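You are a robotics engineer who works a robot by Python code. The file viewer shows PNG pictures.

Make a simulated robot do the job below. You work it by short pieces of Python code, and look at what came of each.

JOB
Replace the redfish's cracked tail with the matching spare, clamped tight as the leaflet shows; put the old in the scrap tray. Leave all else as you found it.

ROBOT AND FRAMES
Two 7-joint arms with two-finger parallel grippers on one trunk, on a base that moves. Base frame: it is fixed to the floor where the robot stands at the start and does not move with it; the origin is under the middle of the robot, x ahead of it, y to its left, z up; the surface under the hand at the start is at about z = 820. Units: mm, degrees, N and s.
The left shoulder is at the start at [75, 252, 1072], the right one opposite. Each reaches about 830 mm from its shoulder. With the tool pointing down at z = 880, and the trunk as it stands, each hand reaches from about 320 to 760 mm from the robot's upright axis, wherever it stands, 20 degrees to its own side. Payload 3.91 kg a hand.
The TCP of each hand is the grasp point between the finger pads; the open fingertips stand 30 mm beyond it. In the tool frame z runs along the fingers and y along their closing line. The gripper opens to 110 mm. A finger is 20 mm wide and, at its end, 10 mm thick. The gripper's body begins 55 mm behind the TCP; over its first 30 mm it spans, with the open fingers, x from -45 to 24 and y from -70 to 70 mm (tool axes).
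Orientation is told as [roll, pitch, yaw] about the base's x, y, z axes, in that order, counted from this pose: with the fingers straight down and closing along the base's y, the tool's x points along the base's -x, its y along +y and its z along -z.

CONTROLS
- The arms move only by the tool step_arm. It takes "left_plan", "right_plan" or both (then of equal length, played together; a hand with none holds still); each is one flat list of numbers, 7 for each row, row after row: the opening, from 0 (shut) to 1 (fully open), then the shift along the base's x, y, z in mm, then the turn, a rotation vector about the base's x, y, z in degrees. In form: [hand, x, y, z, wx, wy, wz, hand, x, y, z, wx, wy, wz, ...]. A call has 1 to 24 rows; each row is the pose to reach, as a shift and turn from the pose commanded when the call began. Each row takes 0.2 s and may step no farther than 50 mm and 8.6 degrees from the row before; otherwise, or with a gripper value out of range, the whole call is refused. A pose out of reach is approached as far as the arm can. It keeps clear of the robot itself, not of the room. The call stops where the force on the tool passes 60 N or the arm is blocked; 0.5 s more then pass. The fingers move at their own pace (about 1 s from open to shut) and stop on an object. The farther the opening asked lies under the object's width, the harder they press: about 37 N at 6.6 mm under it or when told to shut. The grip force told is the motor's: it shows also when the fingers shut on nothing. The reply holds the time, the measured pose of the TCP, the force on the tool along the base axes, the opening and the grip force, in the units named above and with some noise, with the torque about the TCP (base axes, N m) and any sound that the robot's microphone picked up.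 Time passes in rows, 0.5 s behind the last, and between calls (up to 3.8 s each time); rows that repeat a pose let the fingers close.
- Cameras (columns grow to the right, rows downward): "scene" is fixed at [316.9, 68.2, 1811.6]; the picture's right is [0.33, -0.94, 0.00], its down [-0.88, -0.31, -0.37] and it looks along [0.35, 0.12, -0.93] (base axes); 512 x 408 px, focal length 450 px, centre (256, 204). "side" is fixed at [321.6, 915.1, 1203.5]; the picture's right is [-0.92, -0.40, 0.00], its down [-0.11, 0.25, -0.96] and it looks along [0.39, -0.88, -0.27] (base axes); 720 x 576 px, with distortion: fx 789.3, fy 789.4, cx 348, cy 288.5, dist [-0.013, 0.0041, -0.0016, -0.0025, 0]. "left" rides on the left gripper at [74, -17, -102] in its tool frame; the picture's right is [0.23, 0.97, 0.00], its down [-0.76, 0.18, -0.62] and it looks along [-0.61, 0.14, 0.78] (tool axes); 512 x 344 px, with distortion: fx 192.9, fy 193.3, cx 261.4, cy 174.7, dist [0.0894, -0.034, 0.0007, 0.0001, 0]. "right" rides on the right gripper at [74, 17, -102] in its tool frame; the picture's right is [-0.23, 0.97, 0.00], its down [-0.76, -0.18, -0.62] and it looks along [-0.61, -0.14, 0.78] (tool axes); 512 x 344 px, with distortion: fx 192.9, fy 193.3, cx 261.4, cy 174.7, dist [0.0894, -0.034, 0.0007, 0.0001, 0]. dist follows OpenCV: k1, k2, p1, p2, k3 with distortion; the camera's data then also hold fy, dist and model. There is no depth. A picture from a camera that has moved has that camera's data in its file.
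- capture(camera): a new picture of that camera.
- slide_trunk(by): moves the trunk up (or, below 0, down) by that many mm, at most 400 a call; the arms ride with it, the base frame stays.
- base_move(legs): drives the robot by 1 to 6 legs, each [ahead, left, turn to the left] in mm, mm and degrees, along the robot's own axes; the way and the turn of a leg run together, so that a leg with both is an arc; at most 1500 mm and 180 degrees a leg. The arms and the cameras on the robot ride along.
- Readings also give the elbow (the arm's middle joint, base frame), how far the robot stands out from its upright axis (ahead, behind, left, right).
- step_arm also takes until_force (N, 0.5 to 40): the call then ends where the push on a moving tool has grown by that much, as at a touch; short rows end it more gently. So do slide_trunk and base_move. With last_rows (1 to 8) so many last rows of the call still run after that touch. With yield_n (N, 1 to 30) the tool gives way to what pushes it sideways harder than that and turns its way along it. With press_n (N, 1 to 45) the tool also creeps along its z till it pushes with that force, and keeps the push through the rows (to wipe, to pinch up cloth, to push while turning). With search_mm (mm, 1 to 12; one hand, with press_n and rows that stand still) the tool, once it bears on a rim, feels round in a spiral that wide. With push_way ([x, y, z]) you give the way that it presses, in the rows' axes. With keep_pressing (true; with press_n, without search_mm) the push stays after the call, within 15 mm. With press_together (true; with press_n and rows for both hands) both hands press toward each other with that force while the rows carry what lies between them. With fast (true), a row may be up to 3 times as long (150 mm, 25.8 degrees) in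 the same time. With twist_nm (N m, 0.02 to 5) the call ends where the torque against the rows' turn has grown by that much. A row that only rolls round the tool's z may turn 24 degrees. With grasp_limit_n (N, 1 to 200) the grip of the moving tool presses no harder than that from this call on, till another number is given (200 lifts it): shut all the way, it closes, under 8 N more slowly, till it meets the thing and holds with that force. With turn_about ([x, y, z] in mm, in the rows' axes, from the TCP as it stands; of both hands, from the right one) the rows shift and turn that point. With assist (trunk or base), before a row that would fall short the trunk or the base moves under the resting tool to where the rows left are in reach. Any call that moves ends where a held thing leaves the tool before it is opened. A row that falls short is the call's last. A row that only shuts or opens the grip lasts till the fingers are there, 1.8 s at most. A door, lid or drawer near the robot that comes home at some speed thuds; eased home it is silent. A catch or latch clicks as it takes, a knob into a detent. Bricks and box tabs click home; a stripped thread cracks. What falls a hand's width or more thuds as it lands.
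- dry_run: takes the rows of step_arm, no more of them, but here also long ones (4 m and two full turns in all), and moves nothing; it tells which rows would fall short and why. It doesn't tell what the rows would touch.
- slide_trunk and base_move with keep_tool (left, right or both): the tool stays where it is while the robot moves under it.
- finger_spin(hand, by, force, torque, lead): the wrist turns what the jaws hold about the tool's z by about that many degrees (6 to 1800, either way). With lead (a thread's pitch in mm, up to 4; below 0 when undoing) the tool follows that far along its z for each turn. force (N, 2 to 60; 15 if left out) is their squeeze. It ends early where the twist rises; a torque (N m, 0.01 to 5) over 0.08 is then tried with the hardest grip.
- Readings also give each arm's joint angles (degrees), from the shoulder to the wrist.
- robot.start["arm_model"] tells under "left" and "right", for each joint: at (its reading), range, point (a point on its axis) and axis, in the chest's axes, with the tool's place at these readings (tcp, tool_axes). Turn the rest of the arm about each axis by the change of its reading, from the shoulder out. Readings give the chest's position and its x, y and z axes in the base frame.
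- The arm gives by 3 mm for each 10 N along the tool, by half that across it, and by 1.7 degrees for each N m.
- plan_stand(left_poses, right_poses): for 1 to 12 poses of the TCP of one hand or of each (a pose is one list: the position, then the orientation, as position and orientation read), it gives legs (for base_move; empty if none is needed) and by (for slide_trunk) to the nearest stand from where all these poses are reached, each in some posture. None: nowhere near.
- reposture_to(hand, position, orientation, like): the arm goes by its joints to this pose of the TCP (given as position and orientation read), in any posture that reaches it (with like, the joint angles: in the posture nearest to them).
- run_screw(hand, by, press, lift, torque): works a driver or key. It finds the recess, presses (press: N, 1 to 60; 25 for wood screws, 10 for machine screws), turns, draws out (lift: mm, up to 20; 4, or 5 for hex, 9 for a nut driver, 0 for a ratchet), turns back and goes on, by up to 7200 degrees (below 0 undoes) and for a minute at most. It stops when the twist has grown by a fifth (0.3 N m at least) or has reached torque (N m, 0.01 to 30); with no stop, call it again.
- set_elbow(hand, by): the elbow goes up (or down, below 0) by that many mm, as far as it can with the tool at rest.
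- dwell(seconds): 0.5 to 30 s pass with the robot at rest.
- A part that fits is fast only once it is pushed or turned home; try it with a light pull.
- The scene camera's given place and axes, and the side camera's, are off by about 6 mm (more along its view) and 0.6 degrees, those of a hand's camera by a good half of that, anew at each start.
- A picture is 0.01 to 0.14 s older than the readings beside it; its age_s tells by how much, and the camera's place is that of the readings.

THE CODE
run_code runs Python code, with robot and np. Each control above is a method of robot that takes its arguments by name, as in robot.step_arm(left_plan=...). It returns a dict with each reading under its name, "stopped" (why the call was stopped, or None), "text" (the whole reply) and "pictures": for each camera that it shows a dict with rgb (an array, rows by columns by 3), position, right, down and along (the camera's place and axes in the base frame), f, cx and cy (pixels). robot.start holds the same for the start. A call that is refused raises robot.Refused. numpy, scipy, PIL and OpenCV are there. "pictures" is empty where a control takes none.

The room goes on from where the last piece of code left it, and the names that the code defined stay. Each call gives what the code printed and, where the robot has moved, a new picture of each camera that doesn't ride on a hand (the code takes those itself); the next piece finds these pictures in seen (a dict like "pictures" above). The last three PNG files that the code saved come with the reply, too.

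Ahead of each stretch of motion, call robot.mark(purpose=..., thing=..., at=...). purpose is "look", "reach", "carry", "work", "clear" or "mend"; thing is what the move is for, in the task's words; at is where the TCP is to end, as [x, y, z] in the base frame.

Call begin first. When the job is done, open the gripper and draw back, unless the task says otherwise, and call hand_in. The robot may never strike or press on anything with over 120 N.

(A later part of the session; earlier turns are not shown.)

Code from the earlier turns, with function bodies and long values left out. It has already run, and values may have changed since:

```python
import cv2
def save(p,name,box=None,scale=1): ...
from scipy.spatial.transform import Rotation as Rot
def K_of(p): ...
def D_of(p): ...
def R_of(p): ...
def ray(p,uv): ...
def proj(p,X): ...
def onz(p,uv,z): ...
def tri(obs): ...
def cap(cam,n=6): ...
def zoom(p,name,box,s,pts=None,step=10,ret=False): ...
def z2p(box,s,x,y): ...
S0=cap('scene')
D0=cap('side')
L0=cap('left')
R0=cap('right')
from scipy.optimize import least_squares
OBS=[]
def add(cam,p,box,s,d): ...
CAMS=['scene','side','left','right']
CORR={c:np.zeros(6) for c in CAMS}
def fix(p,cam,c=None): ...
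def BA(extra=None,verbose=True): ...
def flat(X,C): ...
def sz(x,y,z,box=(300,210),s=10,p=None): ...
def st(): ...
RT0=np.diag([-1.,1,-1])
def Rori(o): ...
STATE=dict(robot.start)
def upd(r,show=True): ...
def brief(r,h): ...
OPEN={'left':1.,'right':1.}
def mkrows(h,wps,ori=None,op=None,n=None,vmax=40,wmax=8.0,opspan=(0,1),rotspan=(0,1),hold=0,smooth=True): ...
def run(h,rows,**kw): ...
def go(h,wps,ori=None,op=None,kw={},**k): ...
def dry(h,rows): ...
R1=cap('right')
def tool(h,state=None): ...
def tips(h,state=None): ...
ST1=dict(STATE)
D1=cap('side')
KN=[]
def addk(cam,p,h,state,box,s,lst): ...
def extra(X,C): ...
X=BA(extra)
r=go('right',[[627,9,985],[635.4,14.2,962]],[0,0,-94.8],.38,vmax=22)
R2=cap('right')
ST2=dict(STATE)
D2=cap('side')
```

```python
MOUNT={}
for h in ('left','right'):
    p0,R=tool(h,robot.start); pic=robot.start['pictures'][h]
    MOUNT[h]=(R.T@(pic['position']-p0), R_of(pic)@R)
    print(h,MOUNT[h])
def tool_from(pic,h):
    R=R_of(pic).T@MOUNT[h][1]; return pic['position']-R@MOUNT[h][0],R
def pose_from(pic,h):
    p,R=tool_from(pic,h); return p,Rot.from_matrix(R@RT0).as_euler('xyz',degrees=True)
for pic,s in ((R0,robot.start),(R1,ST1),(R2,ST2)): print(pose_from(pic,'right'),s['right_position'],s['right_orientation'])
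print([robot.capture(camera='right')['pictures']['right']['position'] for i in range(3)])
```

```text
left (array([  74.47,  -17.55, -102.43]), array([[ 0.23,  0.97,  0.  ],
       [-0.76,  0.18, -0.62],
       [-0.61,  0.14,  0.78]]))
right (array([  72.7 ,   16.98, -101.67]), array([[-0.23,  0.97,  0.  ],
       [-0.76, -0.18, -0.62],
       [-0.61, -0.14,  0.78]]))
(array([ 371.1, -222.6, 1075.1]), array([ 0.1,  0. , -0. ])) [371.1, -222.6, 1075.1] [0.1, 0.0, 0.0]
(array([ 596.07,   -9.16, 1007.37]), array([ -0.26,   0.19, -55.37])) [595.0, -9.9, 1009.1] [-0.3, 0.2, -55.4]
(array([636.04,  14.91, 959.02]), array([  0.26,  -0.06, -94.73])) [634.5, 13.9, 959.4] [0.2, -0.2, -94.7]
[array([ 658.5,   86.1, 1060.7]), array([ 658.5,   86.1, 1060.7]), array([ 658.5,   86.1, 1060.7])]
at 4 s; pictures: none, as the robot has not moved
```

```python
r=upd(robot.dwell(seconds=0.5),False); brief(r,'right')
p=robot.capture(camera='right')['pictures']['right']; print(p['position'],pose_from(p,'right'))
```

```text
t 4.8 stop: None | pos [634.2, 14.0, 959.4] ori [0.1, -0.2, -94.5] F [-0.5, -0.2, 0.4] M [-0.02, 0.03, 0.02] w 41.6 g 0.0
    {'left_mean force': [-0.14, -0.62, 0.22], 'right_mean force': [0.12, -0.26, -0.23]}
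[ 658.8   87.3 1061.3] (array([636.53,  15.92, 959.72]), array([  0.23,  -0.12, -94.52]))
at 5 s; pictures: scene, side
```

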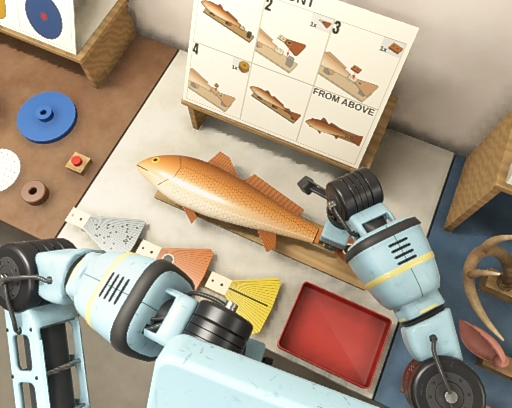

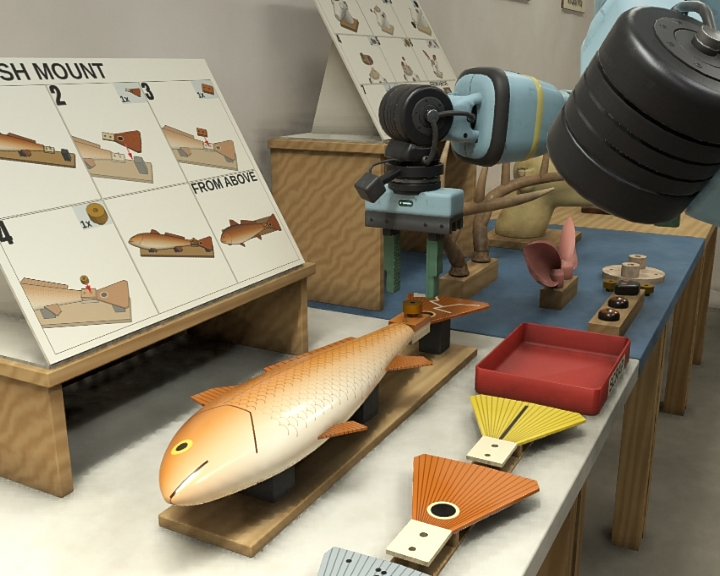

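```python
R3=cap('right'); ST3=dict(STATE); D3=cap('side')
def shift(pa,pb,uv,rad=12):
    a=cv2.cvtColor(pa['rgb'],cv2.COLOR_RGB2GRAY); b=cv2.cvtColor(pb['rgb'],cv2.COLOR_RGB2GRAY)
    q,_,_=cv2.calcOpticalFlowPyrLK(a,b,np.array([[uv]],np.float32),None,winSize=(2*rad+1,)*2,maxLevel=1,criteria=(3,50,1e-4))
    return q[0,0]-np.array(uv)
for k in ('nut','ph','eye'):
    uv=proj(fix(R2,'right'),X[k])[0]; print(k,'seen',shift(R2,R3,uv),'pred',proj(fix(R3,'right'),X[k])[0]-uv)
print('side',shift(D2,D3,(392,285),6),shift(D2,D3,(406,203),8),shift(D2,D3,(440,510),8))
print([robot.capture(camera='left')['pictures']['left']['position'] for i in range(2)],L0['position'],STATE['left_position'])
```

```text
nut seen [0.48 0.19] pred [-0.22  0.79]
ph seen [0.74 0.31] pred [-0.07  1.05]
eye seen [0.27 0.12] pred [-0.36  0.43]
side [ 0.26 -0.09] [ 0.28 -0.01] [ 0. -0.]
[array([ 269.4,  108.1, 1202.3]), array([ 269.4,  108.1, 1202.3])] [ 269.4  108.1 1202.3] [343.9, 125.7, 1099.8]
at 5 s; pictures: none, as the robot has not moved
```

```python
MOUNT['left']=(np.array([74.,-17,-102]),MOUNT['left'][1]); MOUNT['right']=(np.array([74.,17,-102]),MOUNT['right'][1])
def setpose(pic,h,state):
    p,R=tool(h,state); pic['position']=p+R@MOUNT[h][0]; pic['right'],pic['down'],pic['along']=MOUNT[h][1]@R.T; pic['state']={k:v for k,v in state.items() if k!='pictures'}; return pic
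for pic,h,s in ((R0,'right',robot.start),(L0,'left',robot.start),(R1,'right',ST1),(R2,'right',ST2),(R3,'right',ST3)): setpose(pic,h,s)
def hcap(h): return setpose(cap(h),h,dict(STATE))
add('right',R2,(170,70),7,dict(nut=(648,478),ph=(603,224),ce=(563,777),c1=(514,996),c2=(655,944),cj=(722,848),cp2=(878,890),cb=(835,936),eye=(709,637)))
KN=[]
def addk(cam,p,h,state,box,s,lst):
    P0,R=tool(h,state); w=state[h+'_gripper_width']/2
    for (sx,sy),(x,y) in lst: KN.append((cam,p,P0,R,sx,sy,w,z2p(box,s,x,y)))
addk('right',R1,'right',ST1,(170,100),6,[((1,-1),(270,264)),((-1,-1),(324,385)),((1,1),(838,138)),((-1,1),(845,280))])
addk('right',R0,'right',robot.start,(290,30),6,[((1,1),(321,515)),((-1,1),(317,665))])
addk('right',R0,'right',robot.start,(0,0),2.5,[((1,-1),(467,374)),((-1,-1),(493,421))])
addk('right',R2,'right',ST2,(170,70),7,[((1,-1),(428,493)),((-1,-1),(479,643)),((1,1),(846,401)),((-1,1),(873,572))])
addk('left',L0,'left',robot.start,(215,100),6,[((1,1),(682,297)),((-1,1),(622,410))])
addk('left',L0,'left',robot.start,(0,0),2.5,[((1,-1),(451,296)),((-1,-1),(453,355))])
addk('side',D1,'right',ST1,(395,160),9,[((1,1),(283,881)),((1,-1),(752,852)),((-1,-1),(705,822))])
addk('side',D2,'right',ST2,(370,240),9,[((1,1),(210,481)),((-1,1),(270,446)),((1,-1),(496,519))])
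def fproj(p,X):
    Xc=np.array([p['right'],p['down'],p['along']])@(X-p['position']); x,y=Xc[:2]/Xc[2]; k=D_of(p); r2=x*x+y*y; g=1+k[0]*r2+k[1]*r2*r2
    return np.array([p['f']*(x*g+2*k[2]*x*y+k[3]*(r2+2*x*x))+p['cx'],p.get('fy',p['f'])*(y*g+k[2]*(r2+2*y*y)+2*k[3]*x*y)+p['cy']])
GROUPS=[['c1','c2','cj','cp','ce','cp2','cb','eye'],['o1','o2','oe','oa','ob','oc','od','y1','y2','ye','ys','ya','yb','yc','yd']]
def BA(show=None):
    global FP
    names=sorted({o[2] for o in OBS if sum(1 for q in OBS if q[2]==o[2])>1})
    X0=np.array([tri([(fix(o[1],o[0]),o[3]) for o in OBS if o[2]==n])[0] for n in names])
    def res(x):
        C={c:x[6*i:6*i+6] for i,c in enumerate(CAMS)}; X=dict(zip(names,x[27:].reshape(-1,3))); fp=x[24:27]
        r=[];cache={}
        def F(p,cam):
            if id(p) not in cache: cache[id(p)]=fix(p,cam,C[cam])
            return cache[id(p)]
        for cam,p,n,uv in OBS:
            if n in X: r+=list((fproj(F(p,cam),X[n])-uv)/0.35)
        for cam,p,P0,R,sx,sy,w,uv in KN: r+=list((fproj(F(p,cam),P0+R@np.array([sx*(10+fp[0]),sy*(w+fp[1]),30+fp[2]]))-uv)/0.6)
        r+=list(fp/np.array([.7,1.5,.7]))
        for c in CAMS:
            s=np.array([3.5,3.5,6,.4,.4,.4])*(1 if c in('scene','side') else .55); r+=list(C[c]/s)
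        for g in GROUPS:
            z=np.array([X[n][2] for n in g if n in X]); r+=list((z-z.mean())/0.3)
        return np.array(r)
    s=least_squares(res,np.r_[np.concatenate([CORR[c] for c in CAMS]),np.zeros(3),X0.ravel()],loss='soft_l1',f_scale=2)
    for i,c in enumerate(CAMS): CORR[c]=s.x[6*i:6*i+6]
    X=dict(zip(names,s.x[27:].reshape(-1,3))); FP=s.x[24:27]
    sd=np.sqrt(np.diag(np.linalg.inv(s.jac.T@s.jac)))[27:].reshape(-1,3)
    print('cost',s.cost,len(s.fun),len(s.x),'FP',FP); print({c:CORR[c].round(2) for c in CAMS})
    for n,e in zip(names,sd):
        if show is None or n in show: print(n,X[n].round(1),e.round(1))
    return X
X=BA(['nut','ph','eye','cj','o1','o2','oa','ob','oe'])
for cam,p,P0,R,sx,sy,w,uv in KN: print(cam,(fproj(fix(p,cam),P0+R@np.array([sx*(10+FP[0]),sy*(w+FP[1]),30+FP[2]]))-uv).round(1),end='; ')
Q=fix(R2,'right')
print('plate',[sz(x,y,X['ph'][2],(170,70),7,Q) for x,y in [(424,167),(752,87),(812,493),(537,545)]])
print('nut dia',[sz(x,y,X['nut'][2],(170,70),7,Q) for x,y in [(533,472),(765,465),(650,368),(640,580)]])
```

```text
cost 38.725549280611574 238 96 FP [-0.52  1.09 -0.15]
{'scene': array([0.39, 0.23, 0.27, 0.01, 0.13, 0.31]), 'side': array([ 1.58, -1.78,  1.64,  0.21,  0.33, -0.4 ]), 'left': array([ 3.58,  0.02, -0.16, -0.08, -0.23, -0.32]), 'right': array([-0.69, -1.49,  7.15,  0.12, -0.03,  0.05])}
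cj [620.7 -68.5 891.7] [0.3 0.4 0.8]
eye [630.9 -26.7 891.8] [0.3 0.4 0.8]
nut [634.5  14.7 919.5] [0.2 0.3 0.8]
o1 [496.2 402.2 841.3] [1.1 1.3 1. ]
o2 [494.3 380.1 841.3] [1.  1.2 1. ]
oa [514.8 410.7 841.2] [1.1 1.3 1. ]
ob [510.9 362.2 841.3] [1.  1.2 1. ]
oe [490.7 339.  841.3] [0.9 1.1 1. ]
ph [636.4  36.6 901.7] [0.3 0.3 0.9]
right [-0.3 -0.2]; right [-0.2  0.2]; right [-0.1  0.6]; right [0.6 0.7]; right [-0.1  0.2]; right [-0.5  0.4]; right [ 0.2 -0.2]; right [0.9 0.9]; right [-0.1 -0. ]; right [ 0.5 -0.3]; right [0.3 0.3]; right [-0.3 -1. ]; left [-0.1  0.2]; left [-0.1  0.4]; left [ 0.  -0.3]; left [ 0.1 -0.1]; side [-1.  -0.3]; side [ 0.5 -0.2]; side [ 0.6 -0.2]; side [0.5 0.5]; side [0.2 0.6]; side [0.9 0.9]; plate [array([619.8,  47.9, 901.7]), array([655.3,  44.7, 901.7]), array([650.7,  -2.9, 901.7]), array([614.8,   0.7, 901.7])]
nut dia [array([622.4,  19.2, 919.5]), array([647.1,  12.2, 919.5]), array([638.4,  26.7, 919.5]), array([629.4,   2.3, 919.5])]
at 5 s; pictures: none, as the robot has not moved
```

```python
r=go('right',[[634.5,14.7,938]],[0,0,-94.8],.31,vmax=8)
R4=hcap('right'); D4=cap('side')
zoom(R4,'a.png',(170,70,350,215),6,proj(fix(R4,'right'),[X[k] for k in ['nut','ph']]+list(tips('right'))))
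zoom(D4,'b.png',(370,260,490,350),9)
```

```text
t 6.0 stop: None | pos [635.4, 15.5, 940.0] ori [0.1, -0.2, -94.5] F [0.2, 0.2, -0.1] M [-0.02, -0.01, -0.01] w 33.9 g 0.1
    {"right joints allow a turn about the tool's z of": [210.0, -130.0]}
at 6 s; pictures: scene, side, a.png, b.png
```

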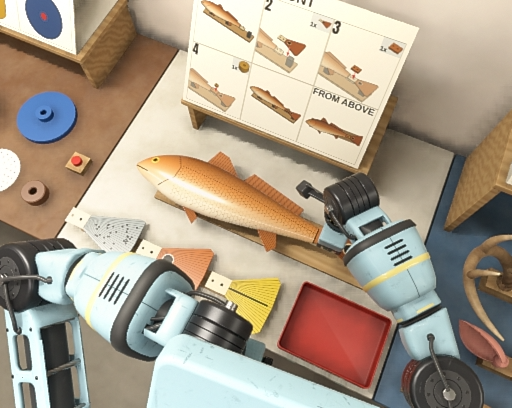

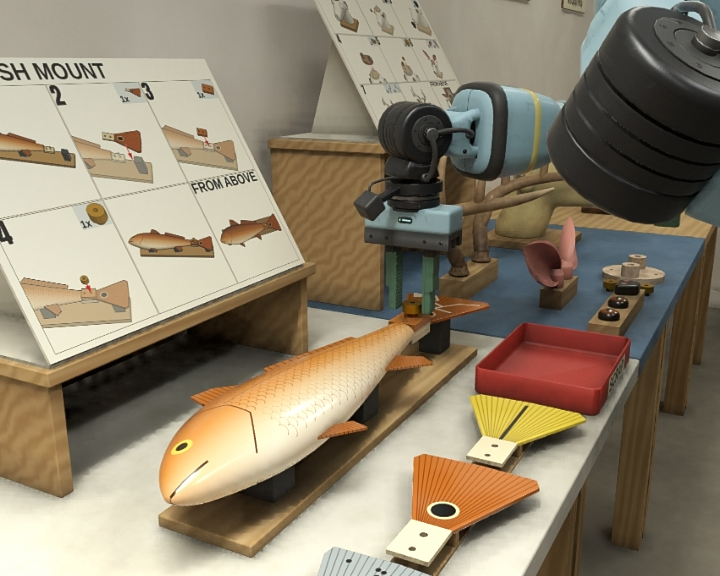

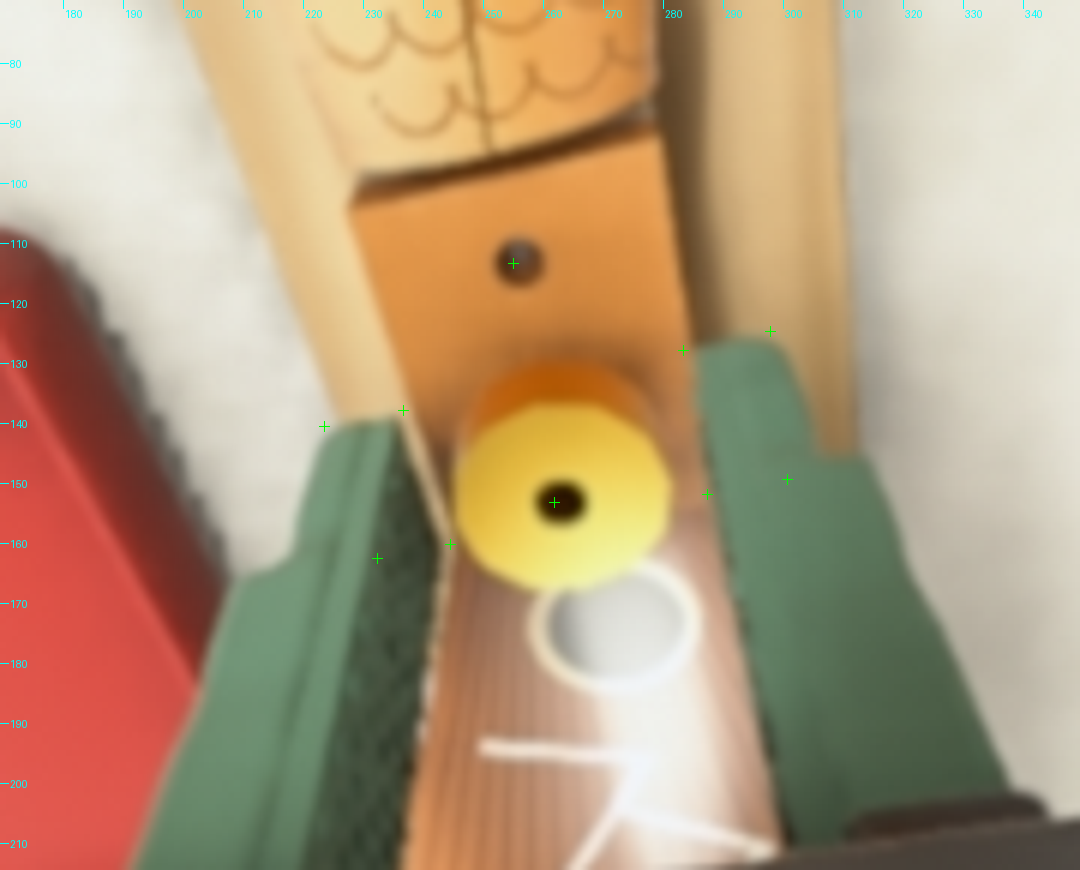

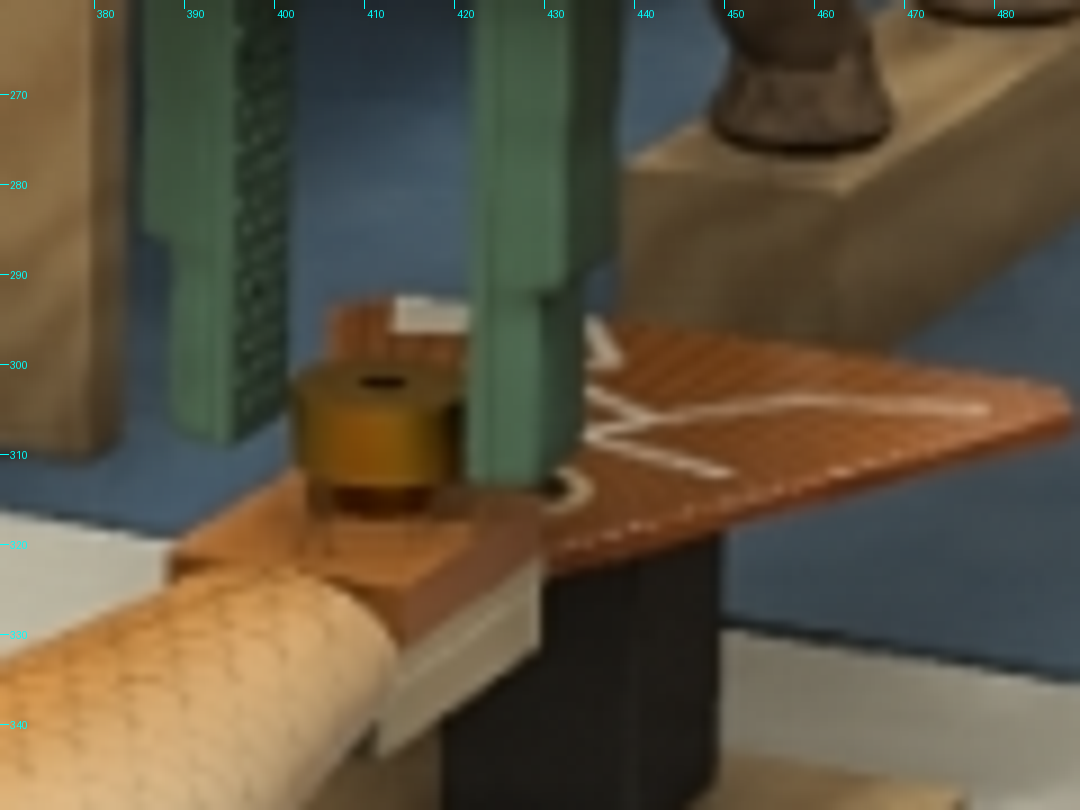

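```python
def locate(pic,h,box,s,d,XX=None):
    XX=XX or X; Q=fix(pic,h)
    def res(t):
        q=dict(Q); q['position']=Q['position']+t
        return np.r_[np.concatenate([(fproj(q,XX[k])-z2p(box,s,*v))/.3 for k,v in d.items()]),t/3]
    o=least_squares(res,np.zeros(3)); p,R=tool(h,pic['state']); print('true TCP',p+o.x,'delta',o.x,'tipmid',p+o.x+R@[0,0,30],'res',o.fun.round(1)); return p+o.x
locate(R4,'right',(170,70),6,dict(nut=(561,501),ph=(520,262),ce=(478,747),eye=(615,624)))
locate(R2,'right',(170,70),7,dict(nut=(648,478),ph=(603,224),ce=(563,777),eye=(709,637)))
```

```text
true TCP [634.65  15.2  939.38] delta [-0.75 -0.3  -0.62] tipmid [634.69  15.09 909.38] res [-0.6  0.3 -0.5 -0.3  1.5 -0.5  0.1  0.4 -0.3 -0.1 -0.2]
true TCP [634.7   13.78 959.12] delta [ 0.2  -0.12 -0.28] tipmid [634.8   13.67 929.12] res [-0.4  0.2  0.  -0.1  0.5 -0.1 -0.   0.1  0.1 -0.  -0.1]
at 6 s; pictures: none, as the robot has not moved
```

```python
robot.mark(purpose='work',thing='thumb nut',at=[634.5,14.7,950])
r=upd(robot.finger_spin(hand='right',by=-720,force=20,torque=0.6,lead=-1.0))
R5=hcap('right'); D5=cap('side')
zoom(R5,'a.png',(170,70,350,215),6,proj(fix(R5,'right'),[X[k] for k in ['nut','ph','eye']]+list(tips('right'))))
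zoom(D5,'b.png',(370,260,490,350),9)
```

```text
time: 38.9
left_position: [344.0, 125.7, 1099.8]
left_orientation: [0.1, 0.0, -0.1]
left_contact_force: [-0.9, 0.0, 0.2]
left_mean force: [-0.16, -0.14, -0.11]
left_moment: [0.0, 0.0, 0.03]
left_gripper_width: 109.7
left_grip_force: 0.1
left_joint angles: [139.9, 33.4, -66.7, 121.2, 121.9, -108.7, 96.3]
left_elbow: [349.5, 412.8, 1177.2]
right_position: [635.6, 13.8, 943.2]
right_orientation: [0.5, 0.2, -94.8]
right_contact_force: [0.4, -0.5, 0.0]
right_mean force: [-0.37, -0.14, -1.46]
right_moment: [-0.02, -0.01, 0.02]
right_gripper_width: 39.3
right_grip_force: 0.1
right_joint angles: [127.1, -5.9, -88.1, 40.5, -87.7, 94.6, -38.6]
right_elbow: [401.7, -187.0, 1104.2]
trunk travel left (down, up): [-336.0, 178.0]
robot x, y, heading: [-0.6, -0.7, 0.1]
stands out: [693.0, 309.0, 485.0, 312.0]
chest position: [59.3, -0.4, 1082.9]
chest axes: [[0.8515, 0.0, -0.5243], [0.0, 1.0, 0.0], [0.5243, 0.0, 0.8515]]
fingers rolled: -720.0
strokes: 6
at 39 s; pictures: scene, side, a.png, b.png
```

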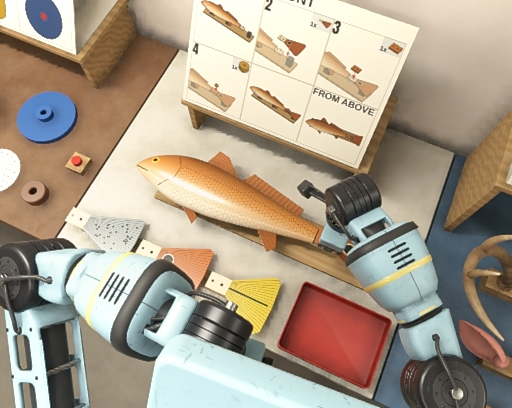

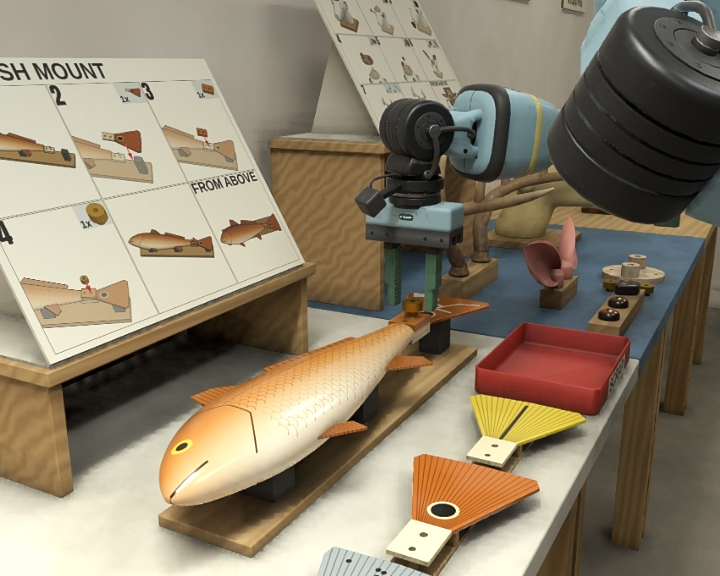

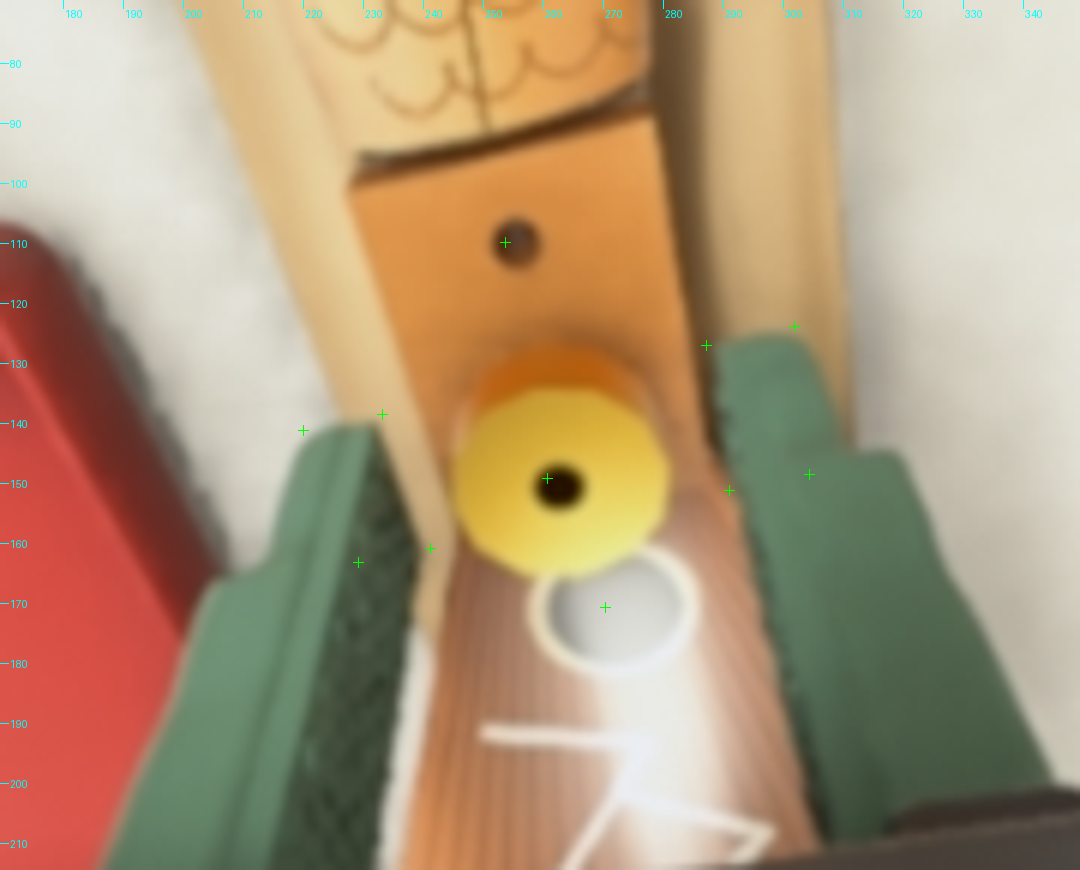

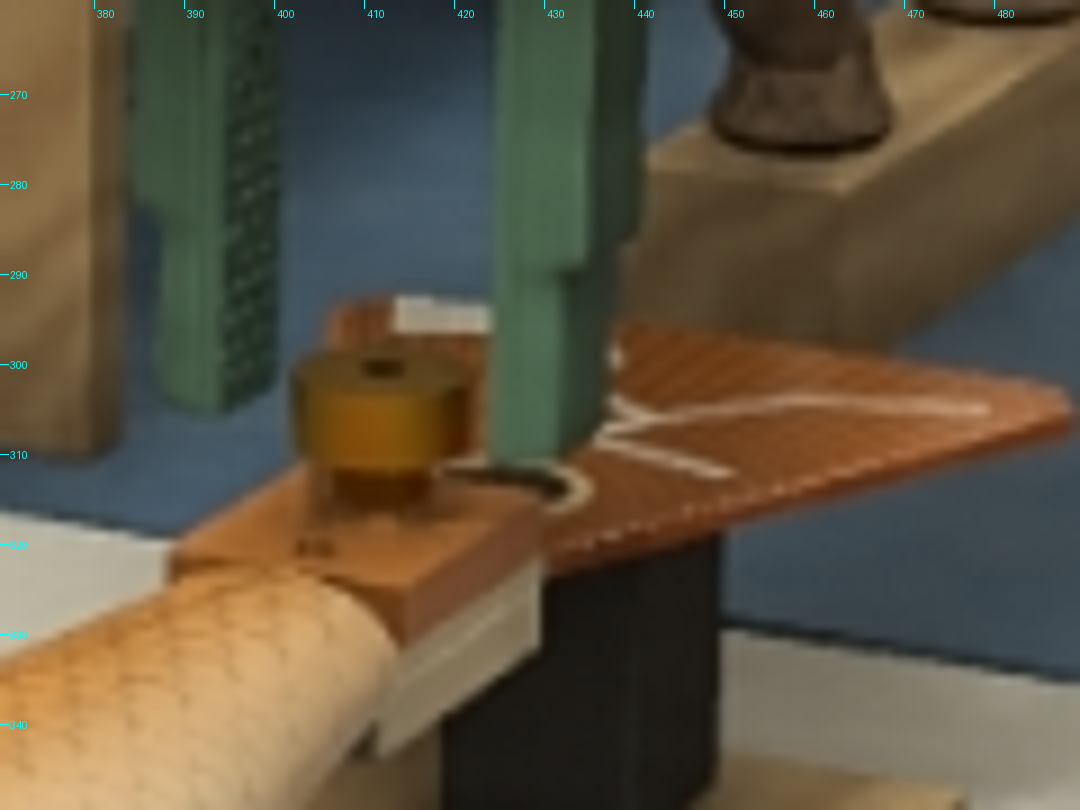

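```python
r=upd(robot.finger_spin(hand='right',by=-1800,force=20,torque=0.6,lead=-1.0),False); brief(r,'right')
R6=hcap('right'); D6=cap('side')
zoom(R6,'a.png',(170,70,350,215),6,proj(fix(R6,'right'),[X[k] for k in ['nut','ph','eye']]+list(tips('right'))))
zoom(D6,'b.png',(370,260,490,350),9)
```

```text
t 71.8 stop: it has come off its thread and is still held | pos [635.2, 13.1, 950.0] ori [0.3, -0.2, 15.1] F [-0.2, -0.2, -0.3] M [0.01, -0.01, 0.03] w 25.1 g 17.7
    {'fingers rolled': -830.0, 'strokes': 6}
at 72 s; pictures: scene, side, a.png, b.png
```

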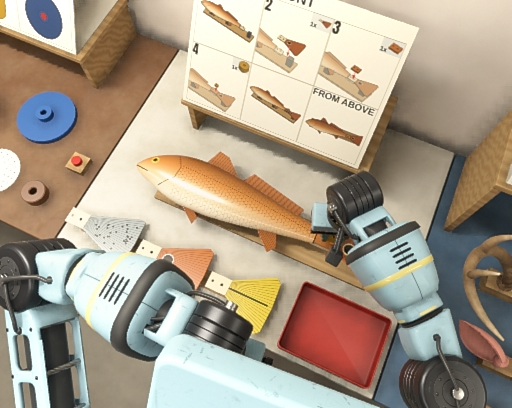

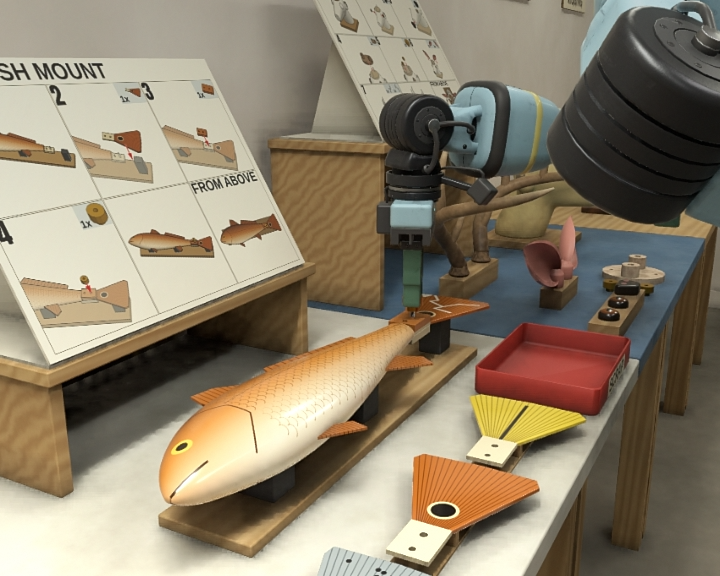

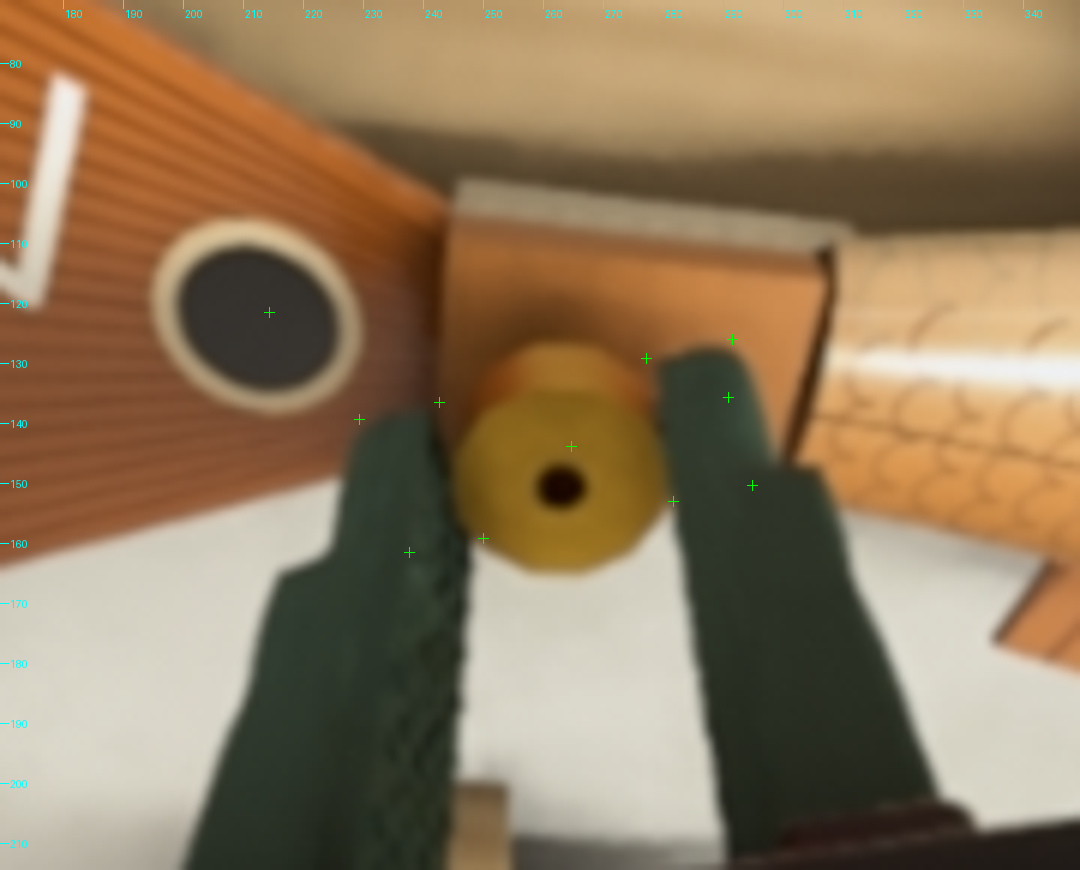

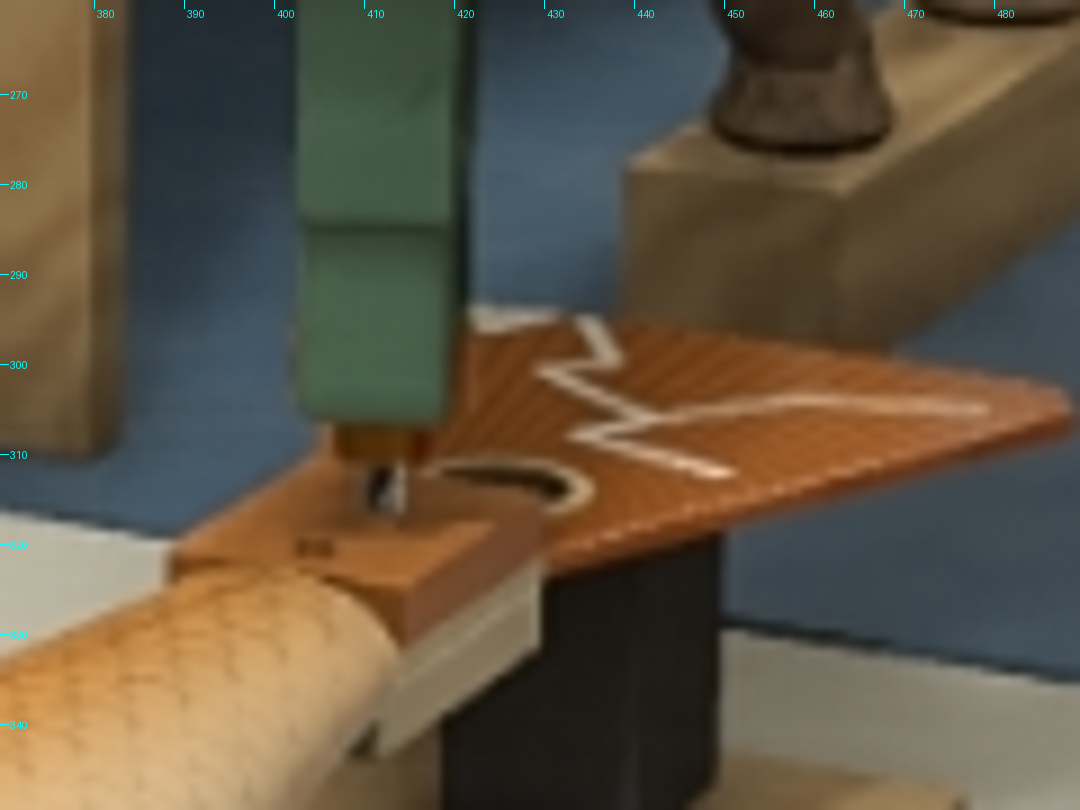

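```python
NUT_OFF=dict(STATE); OPEN['right']=0.
robot.mark(purpose='carry',thing='thumb nut',at=[405,-205,1055])
p=np.array(STATE['right_position'])
rows=mkrows('right',[p+[0,0,12],p+[0,0,30],[520,-75,1035],[405,-205,1055]],[0,0,-35],0,rotspan=(.3,1),vmax=36); print(rows); dry('right',rows)
r=run('right',rows,grasp_limit_n=20)
R7=hcap('right'); D7=cap('side'); S7=cap('scene')
zoom(R7,'a.png',(170,70,350,215),5)
zoom(D7,'b.png',(370,280,490,350),9)
zoom(S7,'c.png',(170,190,410,340),5)
```

```text
[[   0.      0.      0.      1.58   -0.      0.     -0.  ]
 [   0.      0.      0.      6.43   -0.      0.     -0.  ]
 [   0.      0.      0.     15.05   -0.      0.     -0.  ]
 [   0.      0.      0.     28.12   -0.      0.     -0.  ]
 [   0.     -4.97   -3.48   40.74   -0.      0.     -0.  ]
 [   0.    -21.55  -15.24   52.84   -0.      0.     -0.45]
 [   0.    -45.69  -32.78   63.81   -0.02    0.02   -3.17]
 [   0.    -73.11  -53.43   73.29   -0.04    0.04   -7.74]
 [   0.    -99.57  -74.53   80.94   -0.07    0.06  -12.42]
 [   0.   -121.19  -93.67   86.51   -0.09    0.09  -17.1 ]
 [   0.   -140.86 -112.84   91.39   -0.12    0.11  -21.78]
 [   0.   -160.23 -133.11   95.9    -0.14    0.14  -26.45]
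 [   0.   -179.32 -154.45   99.77   -0.17    0.16  -31.13]
 [   0.   -197.58 -176.14  102.68   -0.19    0.18  -35.81]
 [   0.   -211.98 -194.15  104.23   -0.22    0.21  -40.49]
 [   0.   -222.14 -207.35  104.84   -0.24    0.23  -45.17]
 [   0.   -228.19 -215.4   104.99   -0.26    0.25  -48.86]
 [   0.   -230.2  -218.1   105.     -0.27    0.26  -50.1 ]]
every row is in reach
t 75.8 stop: None | pos [406.3, -205.3, 1054.1] ori [0.1, 0.1, -35.1] F [-0.7, 0.0, -0.1] M [-0.01, 0.03, -0.01] w 25.1 g 18.0
    {"right joints allow a turn about the tool's z of": [250.0, -100.0]}
at 76 s; pictures: scene, side, a.png, b.png, c.png
```

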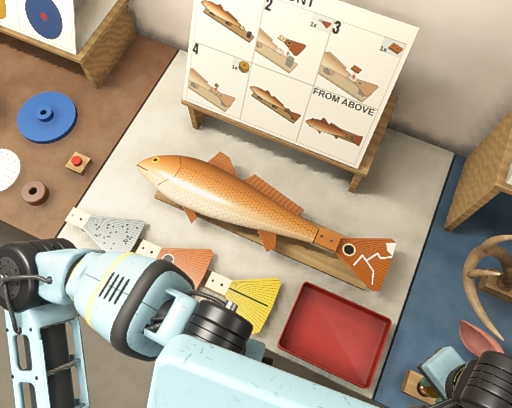

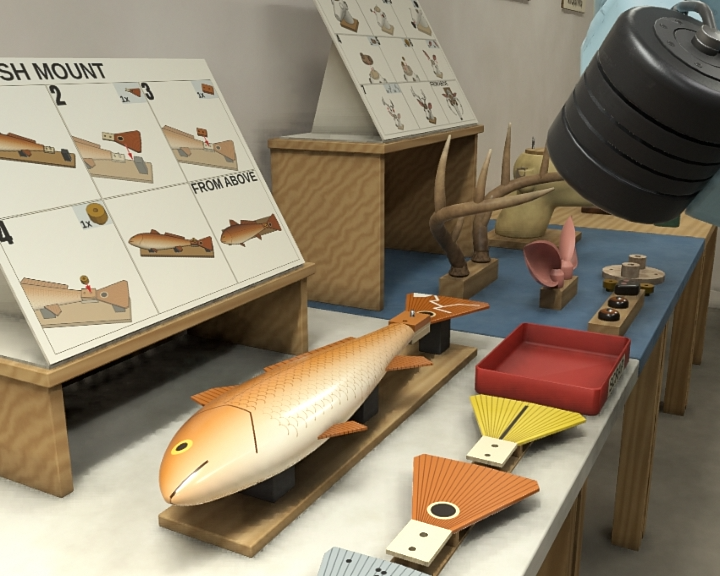

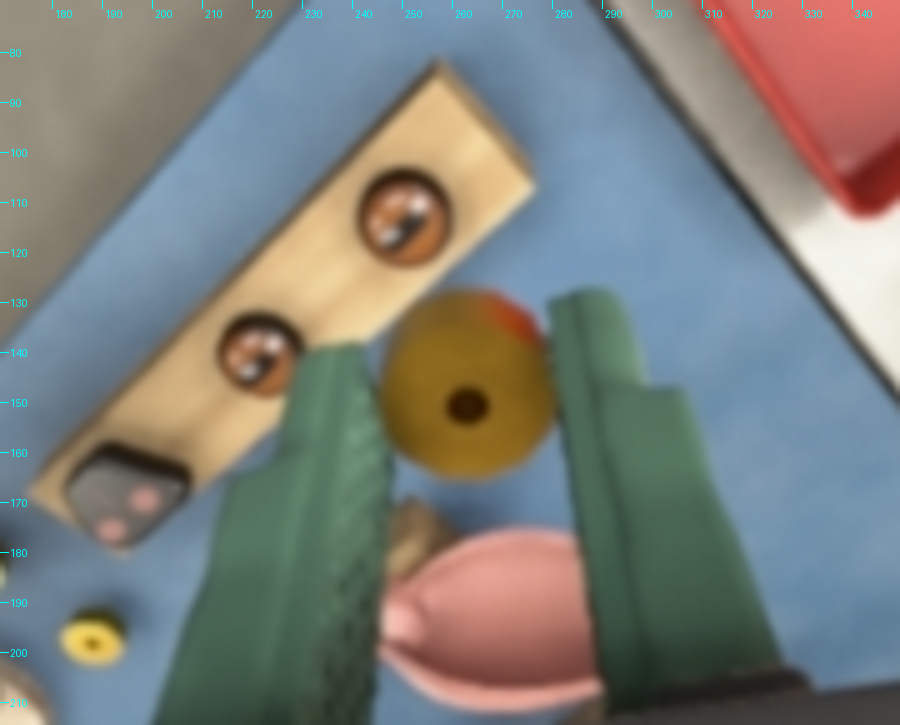

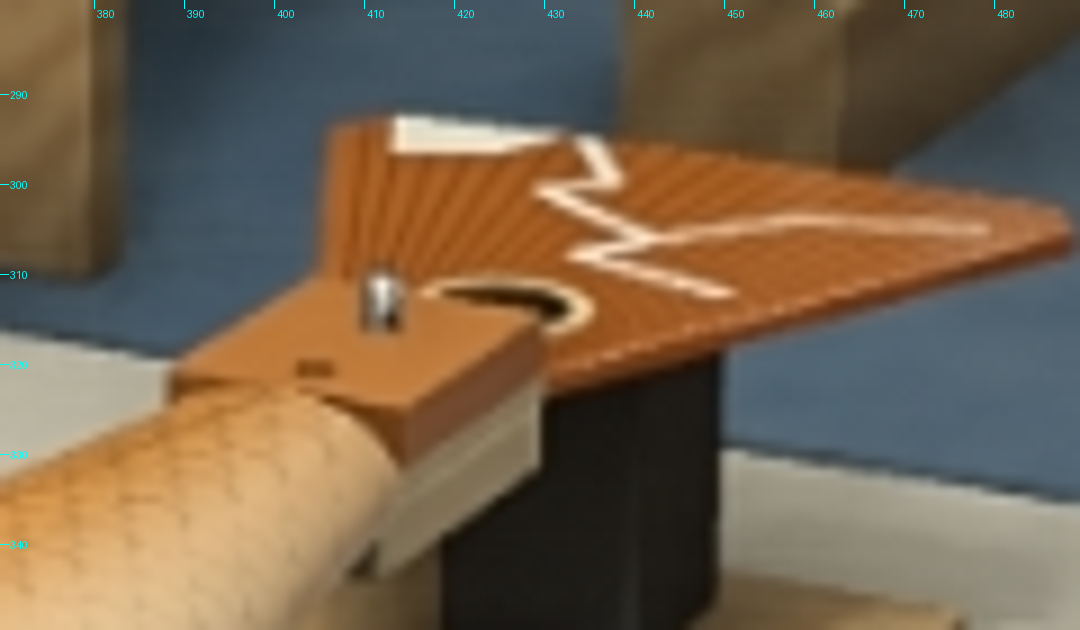

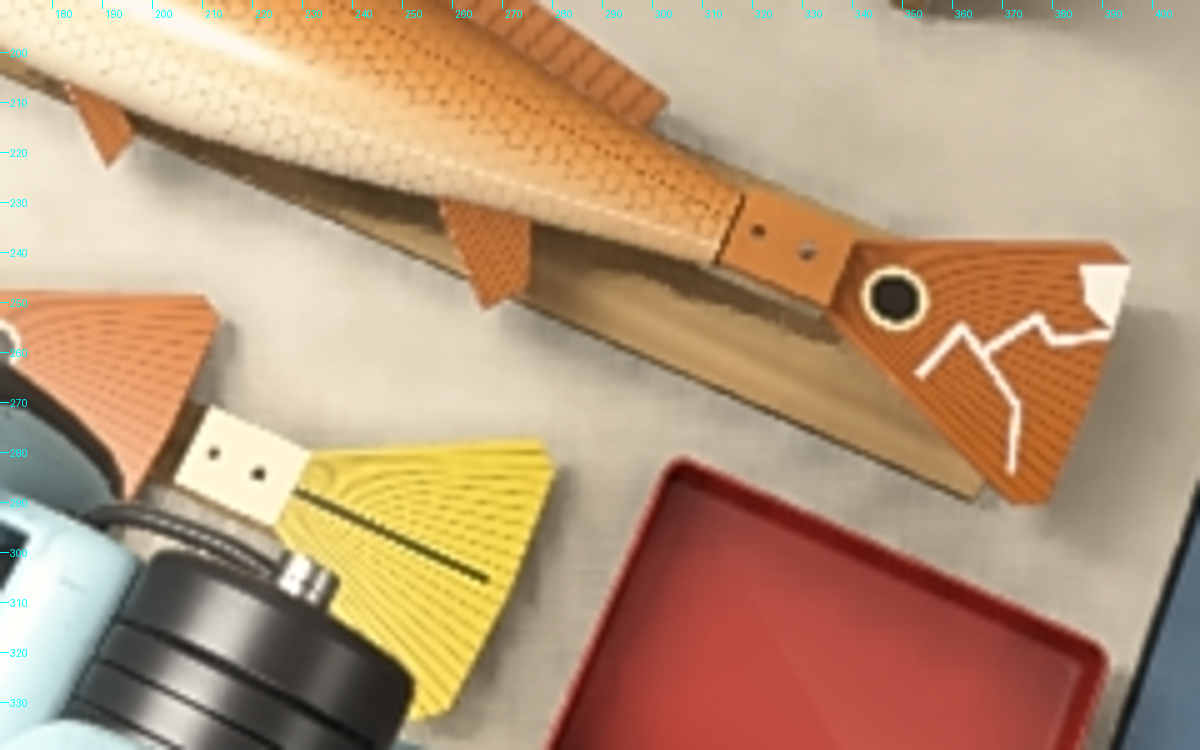

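```python
S=fix(S0,'scene');D=fix(D0,'side')
print('anal fin tip',tri([(S,(266.5,251)),(D,(432.2,363))]))
print('board edge',onz(S,(230,230.2),831),onz(S,(200,217.5),831))
YAW=-95.1
robot.mark(purpose='reach',thing='clamp plate',at=[635.2,22.6,924])
rows=mkrows('left',[[500,80,1060],[625,26,985],[635.2,22.6,948]],[0,0,YAW],.44,rotspan=(0,.9),vmax=36); dry('left',rows)
CMD={'left':np.array(STATE['left_position'])+rows[-1,1:4]}
r=run('left',rows)
L1=hcap('left'); D8=cap('side')
zoom(L1,'a.png',(170,70,350,215),7,proj(fix(L1,'left'),[X[k] for k in ['ph','eye','ce','cp','cj','c2','cp2']]+list(tips('left'))))
zoom(D8,'b.png',(370,260,490,350),9,proj(D,tips('left')))
print(r['text'])
```

```text
anal fin tip (array([568.46, 134.91, 890.25]), [0.4, 0.4])
board edge [603.22 234.35 831.  ] [608.59 310.92 831.  ]
every row is in reach
t 79.5 stop: None | pos [633.6, 22.8, 947.7] ori [0.1, 0.1, -95.2] F [1.0, 0.1, -0.4] M [0.01, 0.01, 0.0] w 47.9 g 0.0
    {"left joints allow a turn about the tool's z of": [120.0, -220.0]}
time: 79.5
left_position: [633.6, 22.8, 947.7]
left_orientation: [0.1, 0.1, -95.2]
left_contact_force: [1.0, 0.1, -0.4]
left_moment: [0.01, 0.01, 0.0]
left_gripper_width: 47.9
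left_grip_force: 0.0
left_joint angles: [128.0, 1.2, -89.4, 48.7, 94.3, -94.7, -47.4]
left_elbow: [405.4, 228.1, 1109.9]
right_position: [406.0, -205.3, 1054.6]
right_orientation: [0.0, 0.0, -34.9]
right_contact_force: [0.2, -0.4, -0.4]
right_moment: [0.0, -0.04, 0.01]
right_gripper_width: 25.1
right_grip_force: 18.0
right_joint angles: [141.1, 48.7, -80.5, 119.5, -66.2, 103.9, -70.2]
right_elbow: [303.1, -481.2, 1160.8]
left joints allow a turn about the tool's z of: [120.0, -220.0]
trunk travel left (down, up): [-336.0, 178.0]
robot x, y, heading: [-0.6, -0.7, 0.1]
stands out: [692.0, 309.0, 310.0, 551.0]
chest position: [58.6, 0.3, 1084.1]
chest axes: [[0.8516, 0.0, -0.5242], [0.0, 1.0, 0.0], [0.5242, 0.0, 0.8516]]
at 79 s; pictures: scene, side, a.png, b.png
```

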